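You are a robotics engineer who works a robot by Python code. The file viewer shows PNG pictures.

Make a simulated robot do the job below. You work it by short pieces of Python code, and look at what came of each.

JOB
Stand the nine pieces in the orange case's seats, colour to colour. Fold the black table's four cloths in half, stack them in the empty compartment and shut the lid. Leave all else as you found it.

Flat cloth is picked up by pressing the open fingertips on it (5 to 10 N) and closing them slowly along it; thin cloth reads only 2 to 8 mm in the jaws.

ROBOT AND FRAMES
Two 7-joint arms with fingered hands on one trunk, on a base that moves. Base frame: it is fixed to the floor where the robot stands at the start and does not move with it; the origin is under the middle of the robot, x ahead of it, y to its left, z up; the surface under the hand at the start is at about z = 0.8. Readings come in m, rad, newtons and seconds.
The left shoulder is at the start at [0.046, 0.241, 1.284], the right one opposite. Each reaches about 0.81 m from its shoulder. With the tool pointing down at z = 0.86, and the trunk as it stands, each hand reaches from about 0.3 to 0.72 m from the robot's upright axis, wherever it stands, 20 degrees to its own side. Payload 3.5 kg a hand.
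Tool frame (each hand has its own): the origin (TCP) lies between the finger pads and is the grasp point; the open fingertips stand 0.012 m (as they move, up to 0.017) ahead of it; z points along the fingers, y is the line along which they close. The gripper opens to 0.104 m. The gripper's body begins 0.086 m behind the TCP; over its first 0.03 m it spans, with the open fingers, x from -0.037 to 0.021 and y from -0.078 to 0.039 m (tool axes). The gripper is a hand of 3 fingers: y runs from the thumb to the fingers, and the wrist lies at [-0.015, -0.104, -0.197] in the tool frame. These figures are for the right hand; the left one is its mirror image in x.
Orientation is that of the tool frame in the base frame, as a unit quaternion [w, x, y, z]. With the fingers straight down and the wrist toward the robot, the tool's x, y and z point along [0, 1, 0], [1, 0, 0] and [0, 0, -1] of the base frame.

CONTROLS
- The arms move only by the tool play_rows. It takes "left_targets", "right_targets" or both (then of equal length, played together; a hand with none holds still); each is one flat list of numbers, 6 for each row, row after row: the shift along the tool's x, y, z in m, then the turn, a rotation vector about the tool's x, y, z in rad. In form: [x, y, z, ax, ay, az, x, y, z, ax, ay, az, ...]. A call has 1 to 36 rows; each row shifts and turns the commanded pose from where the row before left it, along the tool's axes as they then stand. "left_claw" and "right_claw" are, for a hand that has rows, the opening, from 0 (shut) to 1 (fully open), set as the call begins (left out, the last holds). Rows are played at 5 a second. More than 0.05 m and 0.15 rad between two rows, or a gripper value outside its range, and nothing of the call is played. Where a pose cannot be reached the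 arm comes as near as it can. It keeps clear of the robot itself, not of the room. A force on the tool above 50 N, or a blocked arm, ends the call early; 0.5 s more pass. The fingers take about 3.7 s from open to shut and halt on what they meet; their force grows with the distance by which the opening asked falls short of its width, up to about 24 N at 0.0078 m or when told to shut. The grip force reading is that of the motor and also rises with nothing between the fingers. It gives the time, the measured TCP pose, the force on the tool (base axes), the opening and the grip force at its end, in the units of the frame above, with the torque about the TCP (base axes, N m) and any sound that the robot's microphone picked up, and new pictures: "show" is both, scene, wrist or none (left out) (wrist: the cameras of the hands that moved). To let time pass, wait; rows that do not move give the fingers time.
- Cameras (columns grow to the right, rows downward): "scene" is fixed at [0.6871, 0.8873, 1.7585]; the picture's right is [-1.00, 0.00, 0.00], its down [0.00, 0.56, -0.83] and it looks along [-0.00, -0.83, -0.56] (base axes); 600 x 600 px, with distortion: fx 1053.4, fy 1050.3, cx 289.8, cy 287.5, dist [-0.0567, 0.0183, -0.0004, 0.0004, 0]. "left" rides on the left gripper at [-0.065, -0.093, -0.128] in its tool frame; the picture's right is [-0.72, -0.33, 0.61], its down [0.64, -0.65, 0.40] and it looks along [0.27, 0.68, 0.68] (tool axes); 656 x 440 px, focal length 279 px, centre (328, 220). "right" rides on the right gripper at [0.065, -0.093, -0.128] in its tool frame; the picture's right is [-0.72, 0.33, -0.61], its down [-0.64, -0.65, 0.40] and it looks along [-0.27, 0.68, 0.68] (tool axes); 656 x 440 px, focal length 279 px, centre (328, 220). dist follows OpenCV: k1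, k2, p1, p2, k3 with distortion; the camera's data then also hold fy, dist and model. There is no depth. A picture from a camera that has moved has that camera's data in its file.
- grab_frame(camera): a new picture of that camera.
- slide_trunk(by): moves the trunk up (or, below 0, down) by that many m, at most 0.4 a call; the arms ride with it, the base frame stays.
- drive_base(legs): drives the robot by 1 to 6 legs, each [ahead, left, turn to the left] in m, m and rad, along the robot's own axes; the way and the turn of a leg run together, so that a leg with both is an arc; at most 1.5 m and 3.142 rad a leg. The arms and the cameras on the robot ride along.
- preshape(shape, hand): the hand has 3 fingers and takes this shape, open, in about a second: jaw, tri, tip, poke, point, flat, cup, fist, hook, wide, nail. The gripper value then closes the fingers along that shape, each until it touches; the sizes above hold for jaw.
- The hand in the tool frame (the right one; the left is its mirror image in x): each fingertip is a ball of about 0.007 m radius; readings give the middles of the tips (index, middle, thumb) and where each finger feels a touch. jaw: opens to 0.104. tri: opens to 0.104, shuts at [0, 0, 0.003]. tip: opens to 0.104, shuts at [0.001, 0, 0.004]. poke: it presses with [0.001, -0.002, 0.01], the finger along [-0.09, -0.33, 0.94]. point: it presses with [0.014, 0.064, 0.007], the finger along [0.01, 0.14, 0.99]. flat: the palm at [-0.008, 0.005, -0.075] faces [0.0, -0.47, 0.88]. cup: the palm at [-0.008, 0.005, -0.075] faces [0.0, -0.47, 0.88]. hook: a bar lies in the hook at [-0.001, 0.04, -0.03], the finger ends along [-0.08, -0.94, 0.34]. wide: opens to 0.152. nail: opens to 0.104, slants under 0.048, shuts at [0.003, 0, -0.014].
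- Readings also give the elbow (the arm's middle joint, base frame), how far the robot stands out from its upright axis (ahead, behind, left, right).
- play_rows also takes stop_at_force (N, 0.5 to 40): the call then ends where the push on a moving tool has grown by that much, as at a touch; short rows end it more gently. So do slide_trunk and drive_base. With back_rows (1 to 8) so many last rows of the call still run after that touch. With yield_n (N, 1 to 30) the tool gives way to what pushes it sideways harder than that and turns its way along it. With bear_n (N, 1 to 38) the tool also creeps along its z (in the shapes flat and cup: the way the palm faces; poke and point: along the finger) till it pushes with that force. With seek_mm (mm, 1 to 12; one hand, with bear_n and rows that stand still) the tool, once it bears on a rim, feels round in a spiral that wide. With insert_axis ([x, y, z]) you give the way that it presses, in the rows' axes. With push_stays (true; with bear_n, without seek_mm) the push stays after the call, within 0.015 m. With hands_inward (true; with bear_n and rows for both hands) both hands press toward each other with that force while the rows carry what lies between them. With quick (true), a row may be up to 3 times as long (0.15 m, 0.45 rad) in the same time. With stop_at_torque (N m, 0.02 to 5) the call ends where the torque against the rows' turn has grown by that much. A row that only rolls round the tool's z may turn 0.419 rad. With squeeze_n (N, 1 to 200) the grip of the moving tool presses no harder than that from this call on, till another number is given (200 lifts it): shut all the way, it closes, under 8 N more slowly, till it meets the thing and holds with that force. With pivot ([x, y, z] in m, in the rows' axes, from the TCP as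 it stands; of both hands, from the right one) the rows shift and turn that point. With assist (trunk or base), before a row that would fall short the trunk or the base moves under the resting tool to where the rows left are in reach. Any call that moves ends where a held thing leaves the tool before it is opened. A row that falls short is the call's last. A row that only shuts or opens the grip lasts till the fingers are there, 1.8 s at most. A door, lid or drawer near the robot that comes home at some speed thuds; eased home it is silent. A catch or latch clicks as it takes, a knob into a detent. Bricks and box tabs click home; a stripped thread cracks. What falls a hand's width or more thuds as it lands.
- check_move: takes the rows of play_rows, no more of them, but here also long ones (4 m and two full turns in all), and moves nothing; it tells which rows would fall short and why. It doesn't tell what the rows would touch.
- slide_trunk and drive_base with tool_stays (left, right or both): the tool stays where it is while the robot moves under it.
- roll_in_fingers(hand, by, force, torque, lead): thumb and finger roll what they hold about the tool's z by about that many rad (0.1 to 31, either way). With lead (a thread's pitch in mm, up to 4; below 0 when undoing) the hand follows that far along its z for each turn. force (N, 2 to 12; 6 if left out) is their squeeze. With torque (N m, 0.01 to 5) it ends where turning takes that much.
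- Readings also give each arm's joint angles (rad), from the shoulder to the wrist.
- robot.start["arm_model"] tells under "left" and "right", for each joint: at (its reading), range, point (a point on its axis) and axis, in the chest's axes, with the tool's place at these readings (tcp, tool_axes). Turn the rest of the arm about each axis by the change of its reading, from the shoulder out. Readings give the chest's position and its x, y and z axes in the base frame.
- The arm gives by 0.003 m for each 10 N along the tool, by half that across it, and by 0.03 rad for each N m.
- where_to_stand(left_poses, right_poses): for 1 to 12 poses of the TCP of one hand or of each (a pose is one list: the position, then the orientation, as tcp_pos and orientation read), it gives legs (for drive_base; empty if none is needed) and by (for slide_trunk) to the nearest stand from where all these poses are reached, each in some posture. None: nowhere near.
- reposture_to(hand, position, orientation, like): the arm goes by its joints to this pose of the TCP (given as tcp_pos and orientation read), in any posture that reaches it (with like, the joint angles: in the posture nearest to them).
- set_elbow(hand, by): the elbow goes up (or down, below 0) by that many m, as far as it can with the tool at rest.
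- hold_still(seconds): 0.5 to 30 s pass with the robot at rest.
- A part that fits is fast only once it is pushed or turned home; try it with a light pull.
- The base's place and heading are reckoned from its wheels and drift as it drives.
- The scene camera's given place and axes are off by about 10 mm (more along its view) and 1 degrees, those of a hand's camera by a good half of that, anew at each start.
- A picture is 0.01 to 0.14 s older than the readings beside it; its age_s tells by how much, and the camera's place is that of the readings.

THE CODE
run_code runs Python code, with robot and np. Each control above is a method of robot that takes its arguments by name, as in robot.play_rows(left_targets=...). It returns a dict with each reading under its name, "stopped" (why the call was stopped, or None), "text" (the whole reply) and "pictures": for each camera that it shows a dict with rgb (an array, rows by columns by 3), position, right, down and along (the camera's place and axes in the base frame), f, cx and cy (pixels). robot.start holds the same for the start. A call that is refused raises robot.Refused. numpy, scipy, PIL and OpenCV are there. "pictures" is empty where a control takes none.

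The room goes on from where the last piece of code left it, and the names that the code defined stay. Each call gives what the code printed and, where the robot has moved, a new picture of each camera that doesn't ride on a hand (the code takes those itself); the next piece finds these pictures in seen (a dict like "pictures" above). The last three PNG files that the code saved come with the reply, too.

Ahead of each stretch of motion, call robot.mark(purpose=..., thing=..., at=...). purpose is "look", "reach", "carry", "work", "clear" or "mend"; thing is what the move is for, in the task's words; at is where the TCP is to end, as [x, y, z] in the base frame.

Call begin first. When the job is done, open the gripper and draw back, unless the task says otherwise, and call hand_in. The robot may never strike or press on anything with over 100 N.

Request:
begin()

```text
The code runs in /workdir/runs/start0.
t: 0.0
left_tcp_pos: [0.5234, 0.2191, 1.2291]
left_orientation: [-0.001, 0.707, 0.708, -0.001]
left_force: [0.0, 0.0, 0.0]
left_wrist_torque: [0.0, 0.0, 0.0]
left_grip_width: 0.1037
left_gripper_force: 0.1
left_shape: jaw
left_fingertips: [[-0.006, 0.0584, 0.0021], [0.0107, 0.0587, 0.0037], [0.0, -0.0596, 0.0012]]
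left_joint angles: [1.611, 0.777, -1.038, 1.831, 1.124, -1.703, 0.895]
left_elbow: [0.279, 0.434, 1.291]
right_tcp_pos: [0.5287, -0.2061, 1.2173]
right_orientation: [0.0, 0.708, 0.706, 0.0]
right_force: [0.0, 0.0, 0.0]
right_wrist_torque: [0.0, 0.0, 0.0]
right_grip_width: 0.1036
right_gripper_force: 0.1
right_shape: jaw
right_fingertips: [[0.0061, 0.0577, 0.0029], [-0.0108, 0.0587, 0.0043], [-0.0005, -0.059, 0.0017]]
right_joint angles: [1.562, 0.733, -1.016, 1.826, 1.072, -1.712, 0.908]
right_elbow: [0.287, -0.424, 1.279]
trunk travel left (down, up): [-0.379, 0.375]
robot x, y, heading: [-0.0007, -0.0009, 0.0]
stands out: [0.6, 0.24, 0.51, 0.5]
chest position: [0.0262, 0.0, 1.2851]
chest axes: [[0.9973, 0.0, -0.0728], [0.0, 1.0, 0.0], [0.0728, 0.0, 0.9973]]
at 0 s; pictures: scene
```

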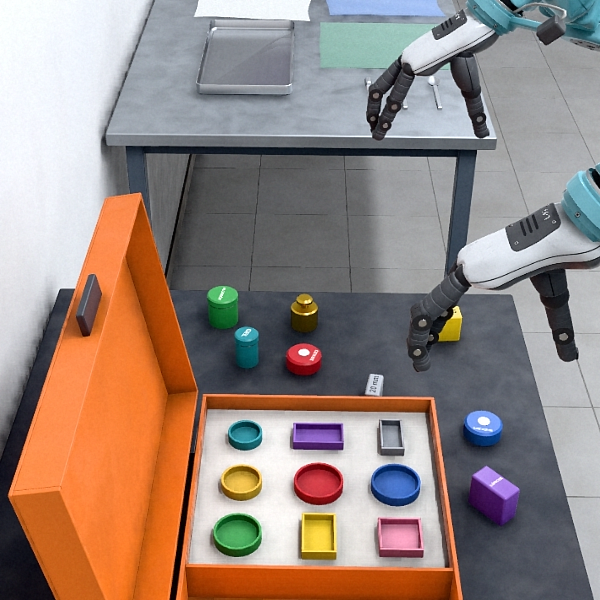

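```python
from PIL import Image
import json
print(robot.start.keys())
for c in ['scene','left','right']:
    r=robot.grab_frame(camera=c)
    p=r['pictures'][c]
    print(c,{k:v for k,v in p.items() if k!='rgb'})
    im=Image.fromarray(p['rgb']); im=im.resize((im.width*2,im.height*2),Image.LANCZOS); im.save(f'{c}0.png')
print(json.dumps(robot.start['arm_model'],default=str))
```

```text
dict_keys(['stopped', 'text', 't', 'left_tcp_pos', 'left_orientation', 'left_force', 'left_wrist_torque', 'left_grip_width', 'left_gripper_force', 'left_shape', 'left_fingertips', 'left_joint angles', 'left_elbow', 'right_tcp_pos', 'right_orientation', 'right_force', 'right_wrist_torque', 'right_grip_width', 'right_gripper_force', 'right_shape', 'right_fingertips', 'right_joint angles', 'right_elbow', 'trunk travel left (down, up)', 'robot x, y, heading', 'stands out', 'chest position', 'chest axes', 'pictures', 'arm_model'])
scene {'position': array([0.6871, 0.8873, 1.7585]), 'right': array([-1.    ,  0.0024,  0.    ]), 'down': array([ 0.0013,  0.5603, -0.8283]), 'along': array([-0.002 , -0.8283, -0.5603]), 'f': 1053.4, 'cx': 289.8, 'cy': 287.5, 'fy': 1050.3, 'dist': array([-0.0567,  0.0183, -0.0004,  0.0004,  0.    ]), 'model': 'radial', 'age_s': 0.046}
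left {'position': array([0.4313, 0.1532, 1.3583]), 'right': array([-0.3251, -0.7199, -0.6131]), 'down': array([-0.654 ,  0.6395, -0.404 ]), 'along': array([ 0.683 ,  0.2696, -0.6788]), 'f': 278.8, 'cx': 328.0, 'cy': 220.0, 'age_s': 0.022}
right {'position': array([ 0.4362, -0.1413,  1.3452]), 'right': array([ 0.3261, -0.7193,  0.6135]), 'down': array([-0.6528, -0.6407, -0.4042]), 'along': array([ 0.6838, -0.2686, -0.6785]), 'f': 278.8, 'cx': 328.0, 'cy': 220.0, 'age_s': 0.037}
{"left": {"at": [1.61059, 0.77737, -1.03777, 1.83102, 1.12417, -1.70327, 0.89588], "range": [[-1.15192, 2.96706], [-0.40143, 2.56563], [-2.56563, 2.56563], [0.03491, 2.51327], [-2.86234, 2.86234], [-2.00713, 2.00713], [-3.00197, 3.00197]], "point": [[0.02, 0.1735, 0.0], [0.02, 0.2405, 0.0], [0.0844, 0.304, 0.0026], [0.2516, 0.4344, 0.0238], [0.3096, 0.3804, 0.0737], [0.3816, 0.234, 0.1695], [0.4178, 0.234, 0.1281]], "axis": [[0.0, -1.0, 0.0], [-0.0397, 0.0, 0.9992], [-0.7122, -0.7014, -0.0283], [0.3903, -0.3621, -0.8465], [-0.3806, 0.7737, -0.5065], [-0.5875, -0.6253, -0.5136], [-0.6576, -0.001, 0.7534]], "slides": [false, false, false, false, false, false, false], "tcp": [0.5, 0.2191, -0.0197], "tool_axes": [[-0.0011, 1.0, 0.0004], [0.9974, 0.0011, 0.0718], [0.0718, 0.0005, -0.9974]]}, "right": {"at": [1.56277, 0.73269, -1.01526, 1.82509, 1.07216, -1.71217, 0.90757], "range": [[-1.15192, 2.96706], [-0.40143, 2.56563], [-2.56563, 2.56563], [0.03491, 2.51327], [-2.86234, 2.86234], [-2.00713, 2.00713], [-3.00197, 3.00197]], "point": [[0.02, -0.1735, 0.0], [0.02, -0.2405, 0.0], [0.0873, -0.301, -0.0005], [0.2606, -0.4241, 0.0132], [0.3181, -0.3687, 0.062], [0.3877, -0.2211, 0.1581], [0.4238, -0.2212, 0.1167]], "axis": [[0.0, -1.0, 0.0], [-0.008, 0.0, -1.0], [0.7433, -0.6689, -0.006], [-0.346, -0.392,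 0.8524], [0.3672, 0.7795, 0.5075], [0.5928, -0.6165, 0.5181], [0.6579, -0.0003, -0.7531]], "slides": [false, false, false, false, false, false, false], "tcp": [0.5061, -0.2061, -0.0311], "tool_axes": [[0.0011, 1.0, 0.0005], [0.9974, -0.0011, 0.0721], [0.0721, 0.0004, -0.9974]]}}
at 0 s; pictures: scene0.png, left0.png, right0.png
```

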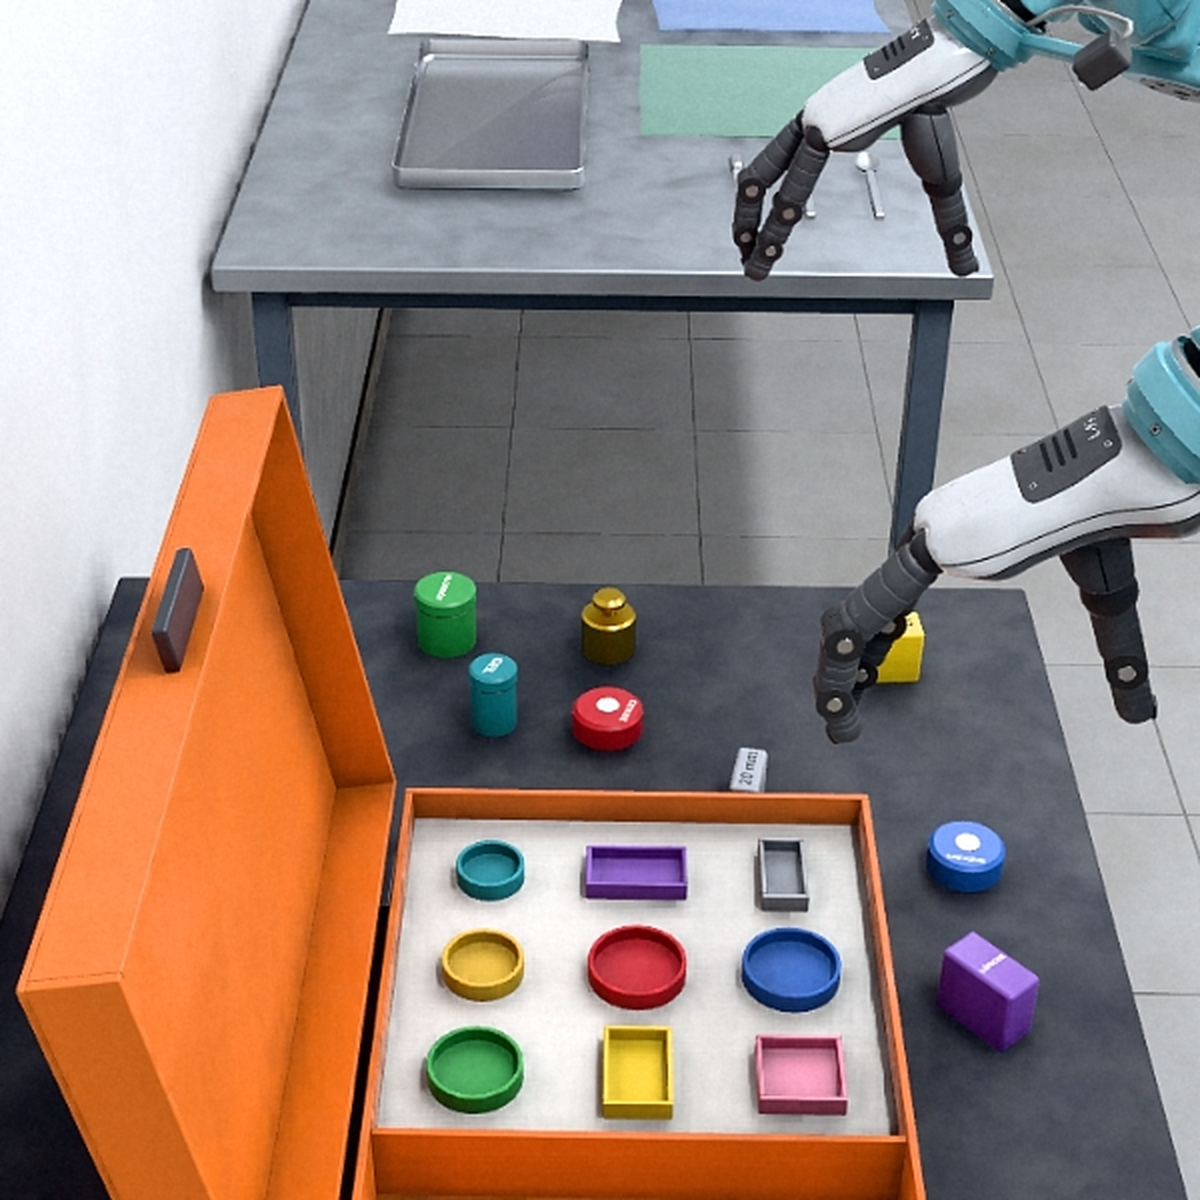

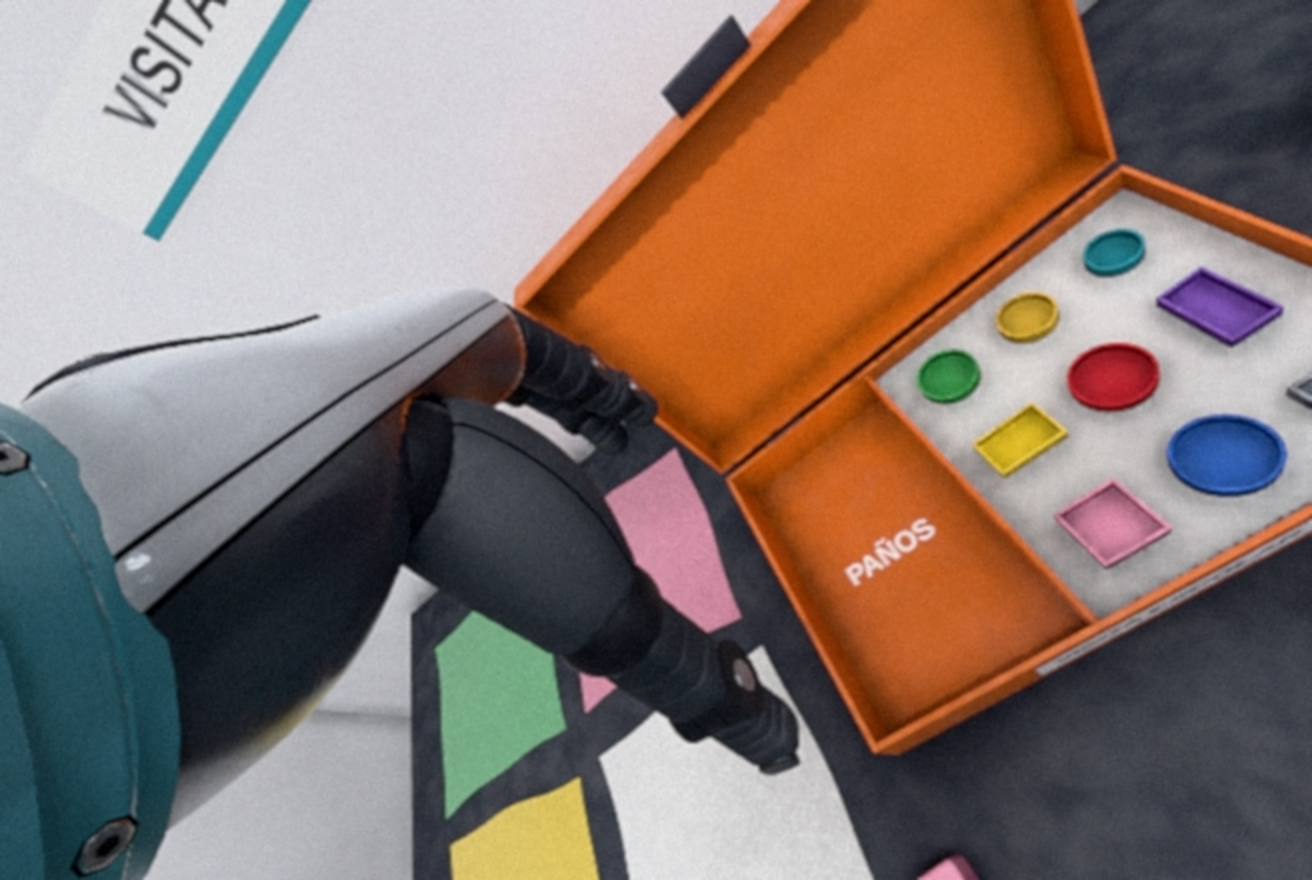

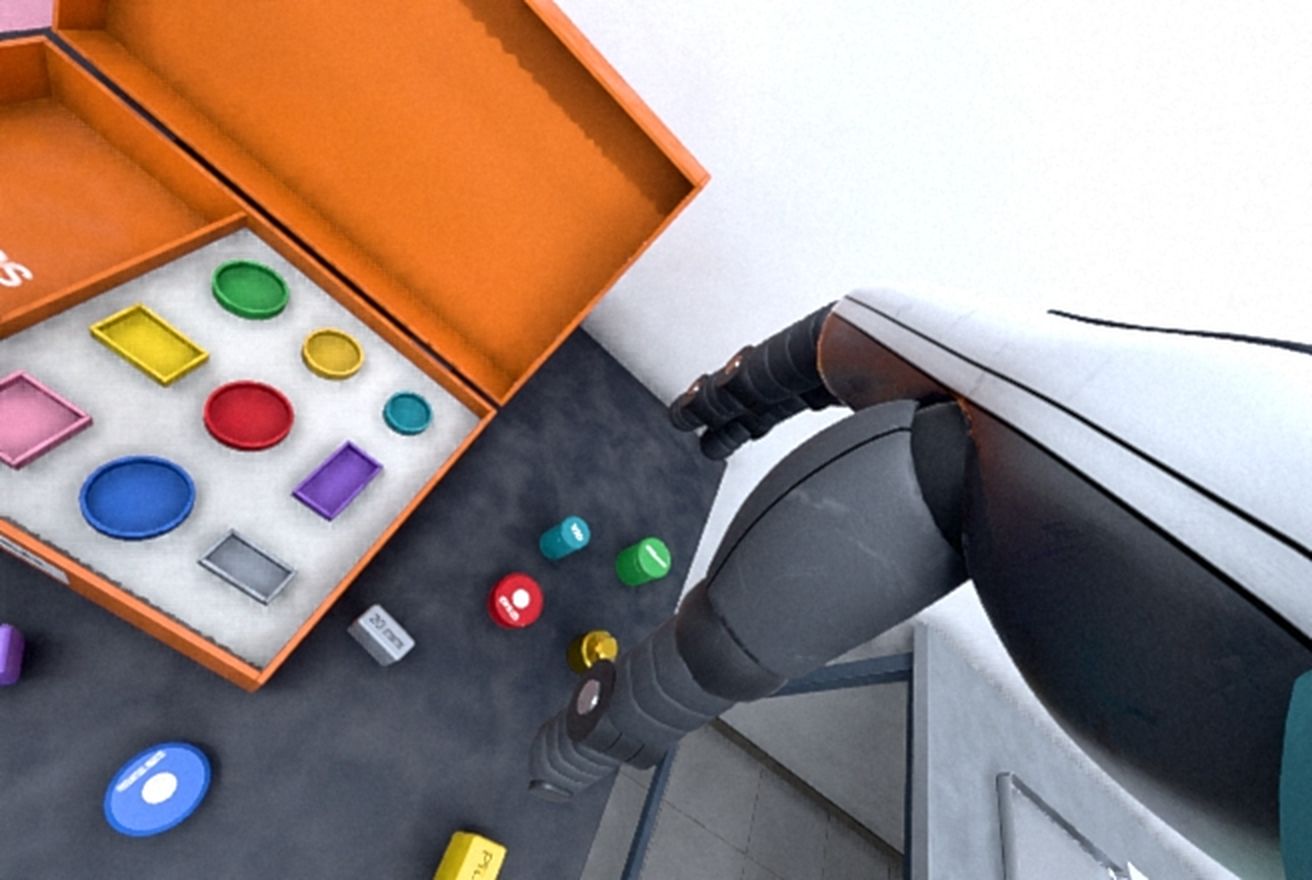

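```python
import cv2, pickle
from scipy.spatial.transform import Rotation as Rot
from PIL import ImageDraw
def grab(c):
    return robot.grab_frame(camera=c)['pictures'][c]
def camR(p):
    R=np.array([p['right'],p['down'],p['along']],float)
    u,s,vt=np.linalg.svd(R); return u@vt
def proj(p,P):
    P=np.atleast_2d(np.asarray(P,float))
    c=(P-np.asarray(p['position']))@camR(p).T
    x=c[:,0]/c[:,2]; y=c[:,1]/c[:,2]
    if 'dist' in p:
        k1,k2,p1,p2,k3=p['dist']; r2=x*x+y*y; s=1+k1*r2+k2*r2*r2+k3*r2**3
        x,y=x*s+2*p1*x*y+p2*(r2+2*x*x), y*s+p1*(r2+2*y*y)+2*p2*x*y
    uv=np.stack([p['f']*x+p['cx'],p.get('fy',p['f'])*y+p['cy']],1)
    uv[c[:,2]<=0.01]=-1e5
    return uv
def ray(p,uv):
    uv=np.atleast_2d(np.asarray(uv,float))
    K=np.array([[p['f'],0,p['cx']],[0,p.get('fy',p['f']),p['cy']],[0,0,1]])
    n=cv2.undistortPoints(uv.reshape(-1,1,2),K,np.asarray(p.get('dist',np.zeros(5)),float)).reshape(-1,2)
    d=np.c_[n,np.ones(len(n))]@camR(p)
    return d/np.linalg.norm(d,axis=1,keepdims=True)
def onz(p,uv,z):
    d=ray(p,uv); o=np.asarray(p['position']); return o+d*((z-o[2])/d[:,2])[:,None]
def tri(obs):
    A=np.zeros((3,3));b=np.zeros(3)
    for p,uv in obs:
        d=ray(p,uv)[0]; M=np.eye(3)-np.outer(d,d); A+=M;b+=M@p['position']
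    X=np.linalg.solve(A,b)
    return X,[float(np.linalg.norm(proj(p,X)[0]-uv)) for p,uv in obs]
def ortho(p,z,xr,yr,res=0.001,grid=0.05):
    xs=np.arange(xr[1],xr[0],-res); ys=np.arange(yr[1],yr[0],-res)
    X,Y=np.meshgrid(xs,ys,indexing='ij')
    uv=proj(p,np.c_[X.ravel(),Y.ravel(),np.full(X.size,z)]).astype(np.float32)
    im=cv2.remap(p['rgb'],uv[:,0].reshape(X.shape),uv[:,1].reshape(X.shape),cv2.INTER_CUBIC)
    im=Image.fromarray(im); d=ImageDraw.Draw(im,'RGBA')
    if grid:
        for x in np.arange(np.ceil(xr[0]/grid)*grid,xr[1],grid):
            r=(xr[1]-x)/res; d.line([(0,r),(im.width,r)],fill=(0,255,255,60)); d.text((2,r),f'{x:.2f}',fill=(0,255,255,255))
        for y in np.arange(np.ceil(yr[0]/grid)*grid,yr[1],grid):
            c=(yr[1]-y)/res; d.line([(c,0),(c,im.height)],fill=(0,255,255,60)); d.text((c+2,2),f'{y:.2f}',fill=(0,255,255,255))
    return im
def avg(c,n=6):
    ps=[grab(c) for _ in range(n)]
    p=dict(ps[-1]); p['rgb']=np.clip(np.mean([q['rgb'].astype(float) for q in ps],0)+0.5,0,255).astype(np.uint8); return p
S0,L0,R0=avg('scene'),avg('left'),avg('right')
print(np.abs(S0['rgb'].astype(int)-grab('scene')['rgb']).mean())
ortho(S0,0.8,(0.3,1.1),(-0.6,0.7)).save('a.png')
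ortho(L0,0.8,(0.25,1.1),(-0.4,0.9)).save('b.png')
ortho(R0,0.8,(0.3,1.1),(-0.6,0.7)).save('c.png')
```

```text
1.574614814814815
at 0 s; pictures: a.png, b.png, c.png
```

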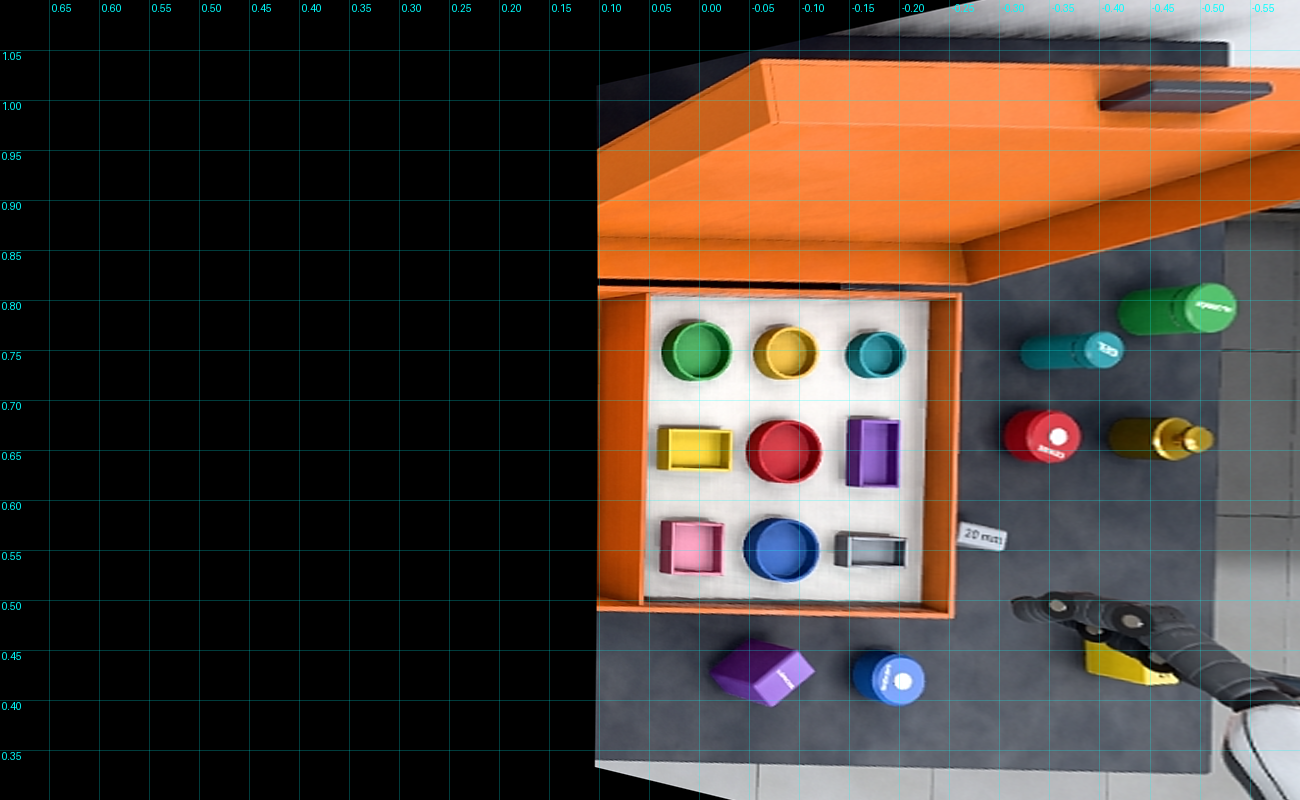

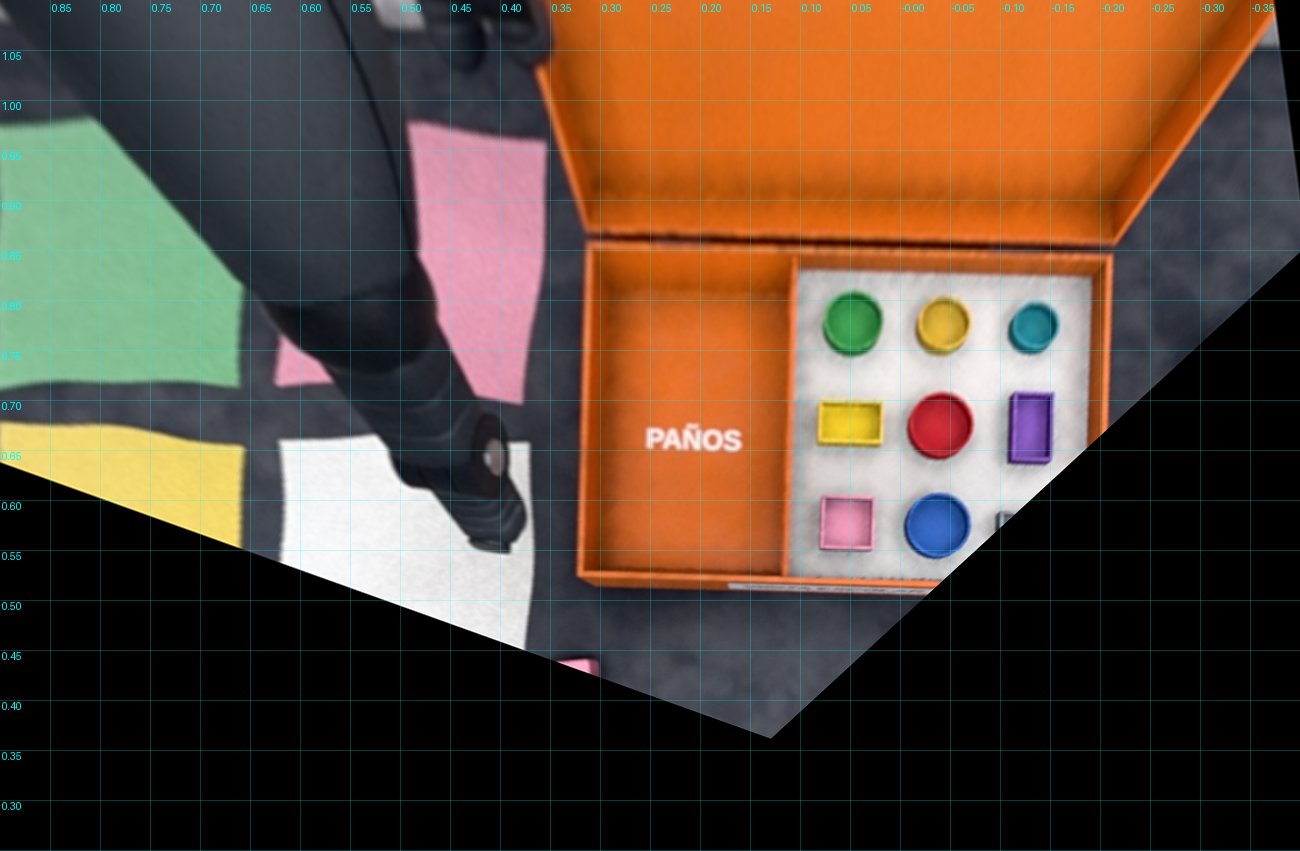

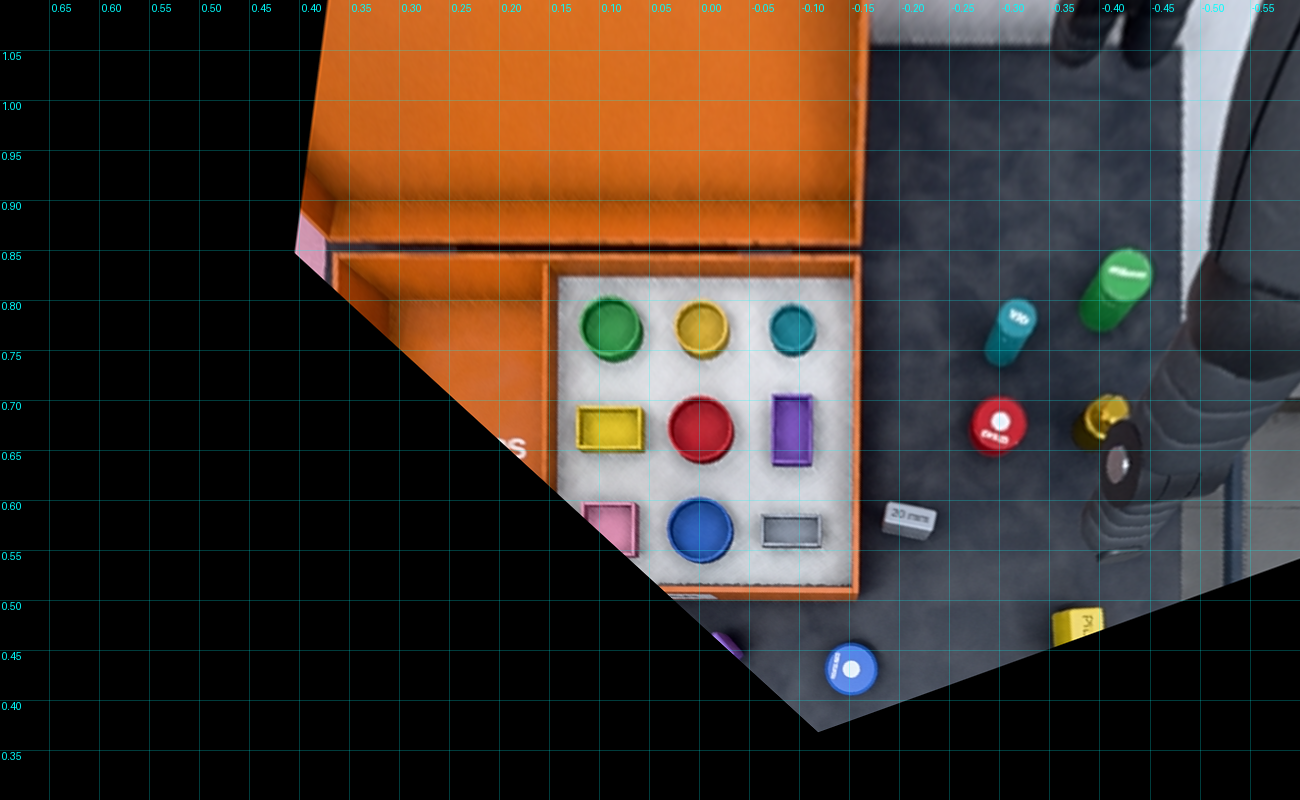

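```python
def crop(p,box,s=4,name=None,step=20,pts=None,lines=None,gamma=1.0):
    x0,y0,x1,y1=box
    M=np.array([[1/s,0,x0+0.5/s-0.5],[0,1/s,y0+0.5/s-0.5]])
    a=cv2.warpAffine(p['rgb'],M,(int((x1-x0)*s),int((y1-y0)*s)),flags=cv2.INTER_CUBIC|cv2.WARP_INVERSE_MAP)
    if gamma!=1: a=(255*(a/255.)**gamma).astype(np.uint8)
    im=Image.fromarray(a); d=ImageDraw.Draw(im,'RGBA')
    f=lambda u,v:((u-x0+0.5)*s-0.5,(v-y0+0.5)*s-0.5)
    if step:
        for u in range(int(np.ceil(x0/step)*step),int(x1),step):
            X=f(u,0)[0]; d.line([(X,0),(X,8)],fill=(0,255,255,255)); d.text((X+2,8),str(u),fill=(0,255,255,255))
        for v in range(int(np.ceil(y0/step)*step),int(y1),step):
            Y=f(0,v)[1]; d.line([(0,Y),(8,Y)],fill=(0,255,255,255)); d.text((10,Y-4),str(v),fill=(0,255,255,255))
    if pts is not None:
        for u,v in pts:
            X,Y=f(u,v); d.ellipse([X-2,Y-2,X+2,Y+2],fill=(255,0,255,255))
    if lines is not None:
        for L in lines:
            d.line([f(u,v) for u,v in L],fill=(255,0,255,200),width=1)
    if name: im.save(name)
    return im
crop(S0,(170,380,470,600),4,'a.png')
crop(L0,(350,70,656,390),4,'b.png')
crop(R0,(0,80,340,440),4,'c.png')
```

```text
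at 0 s; pictures: a.png, b.png, c.png
```

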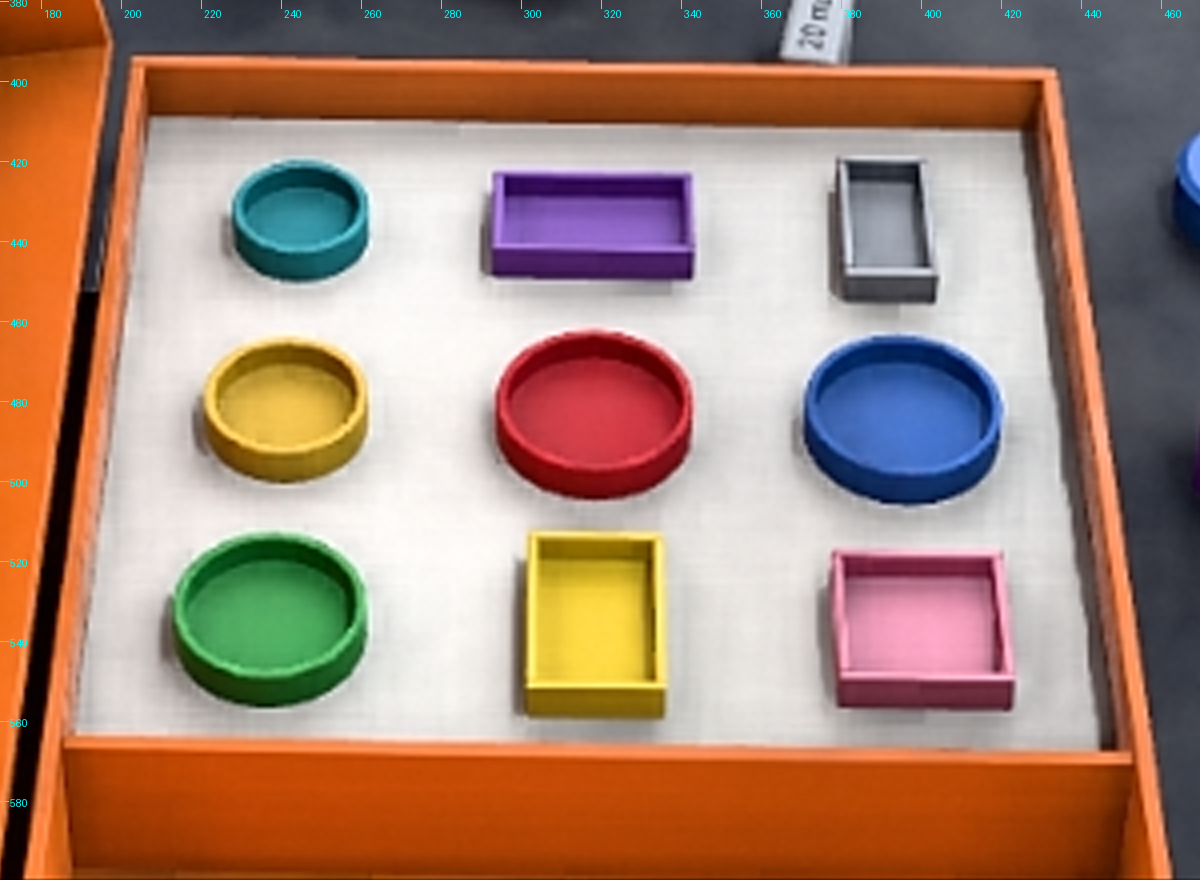

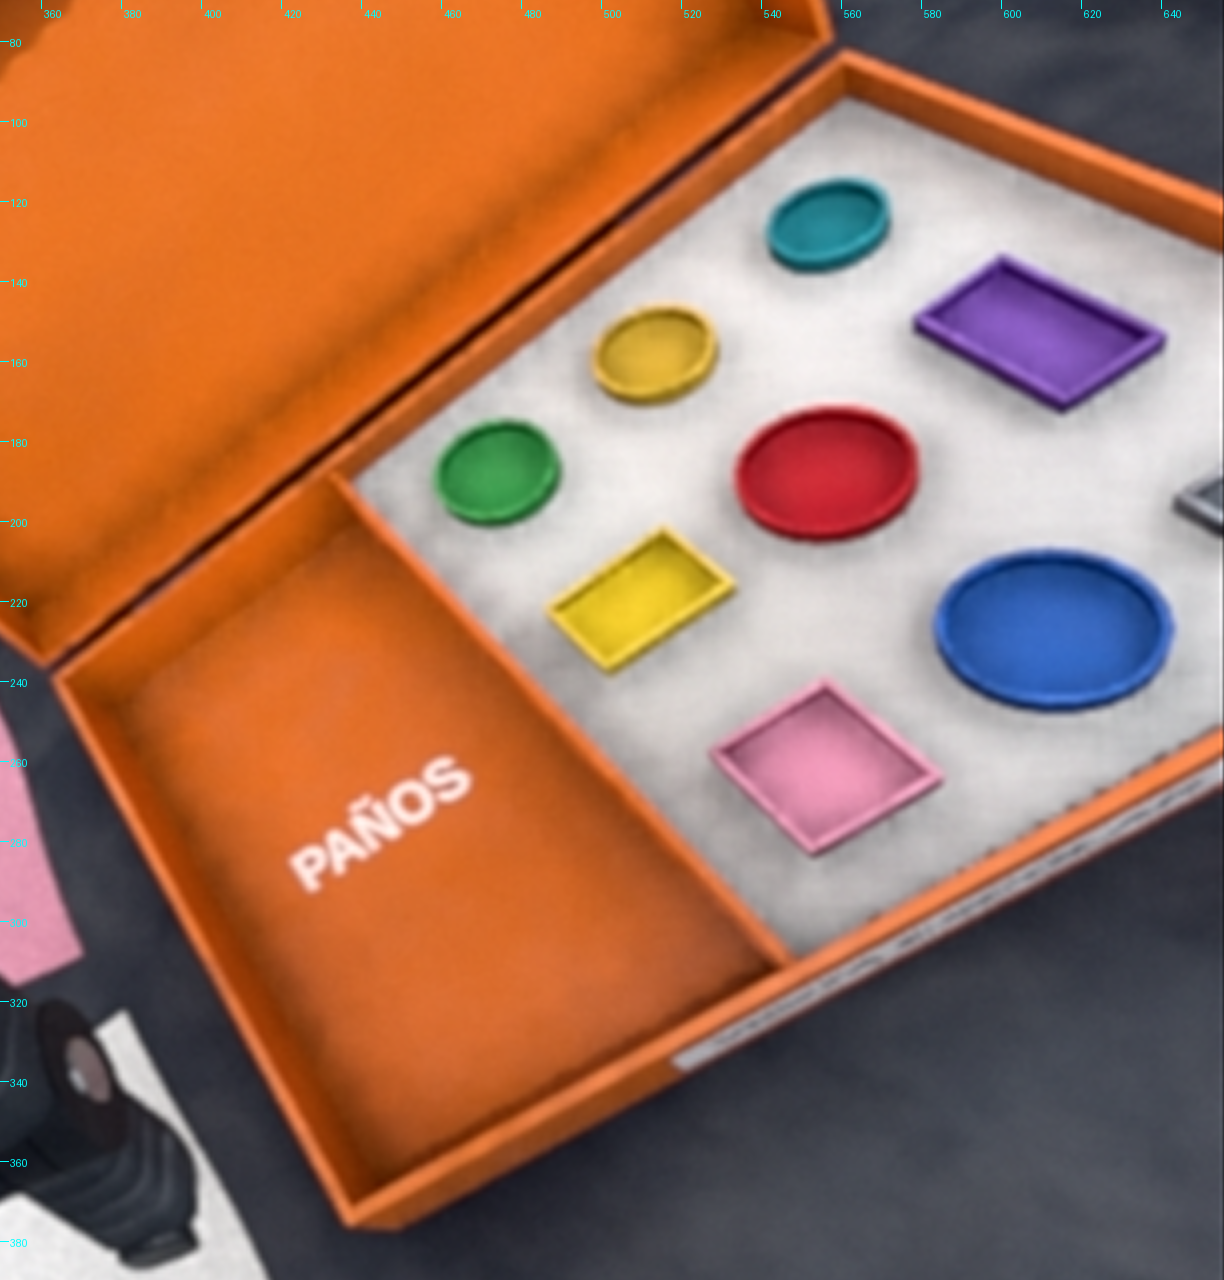

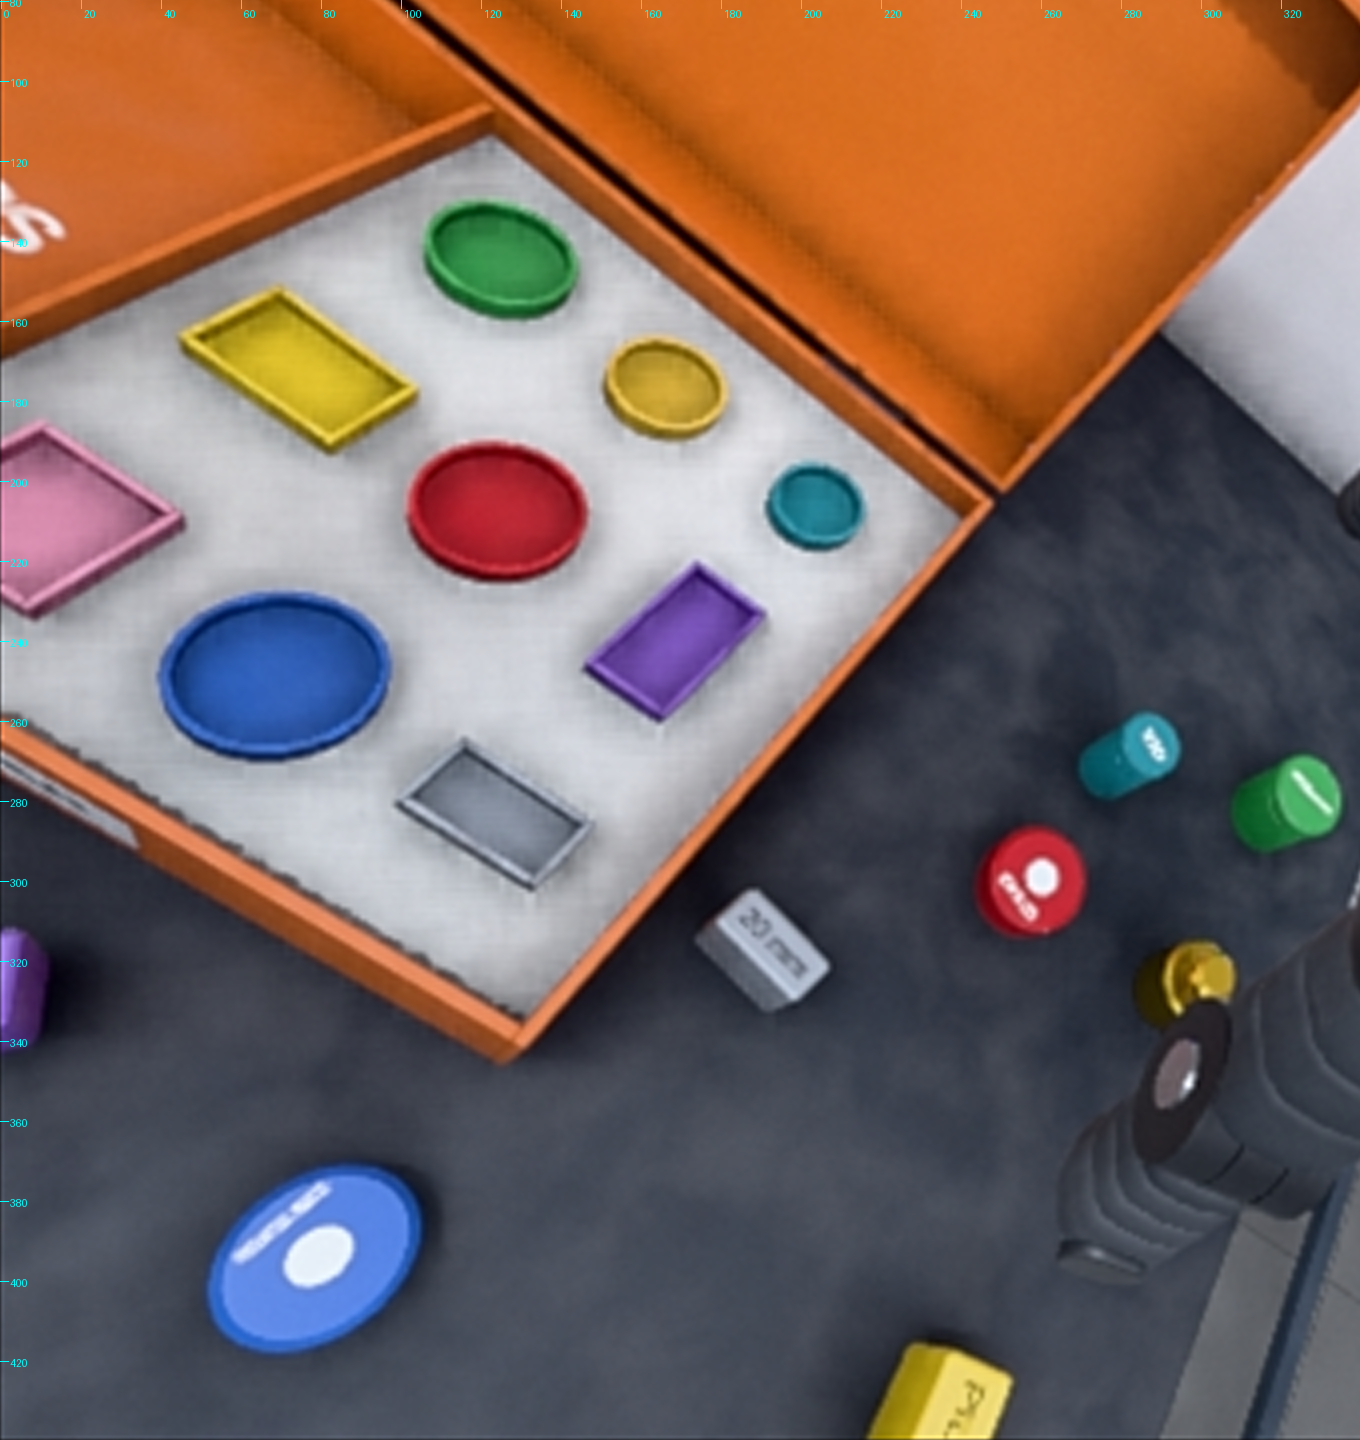

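```python
crop(S0,(190,270,540,540),4,'a.png')
crop(S0,(350,0,600,150),5,'b.png')
crop(S0,(0,180,220,600),3,'c.png')
```

```text
at 0 s; pictures: a.png, b.png, c.png
```

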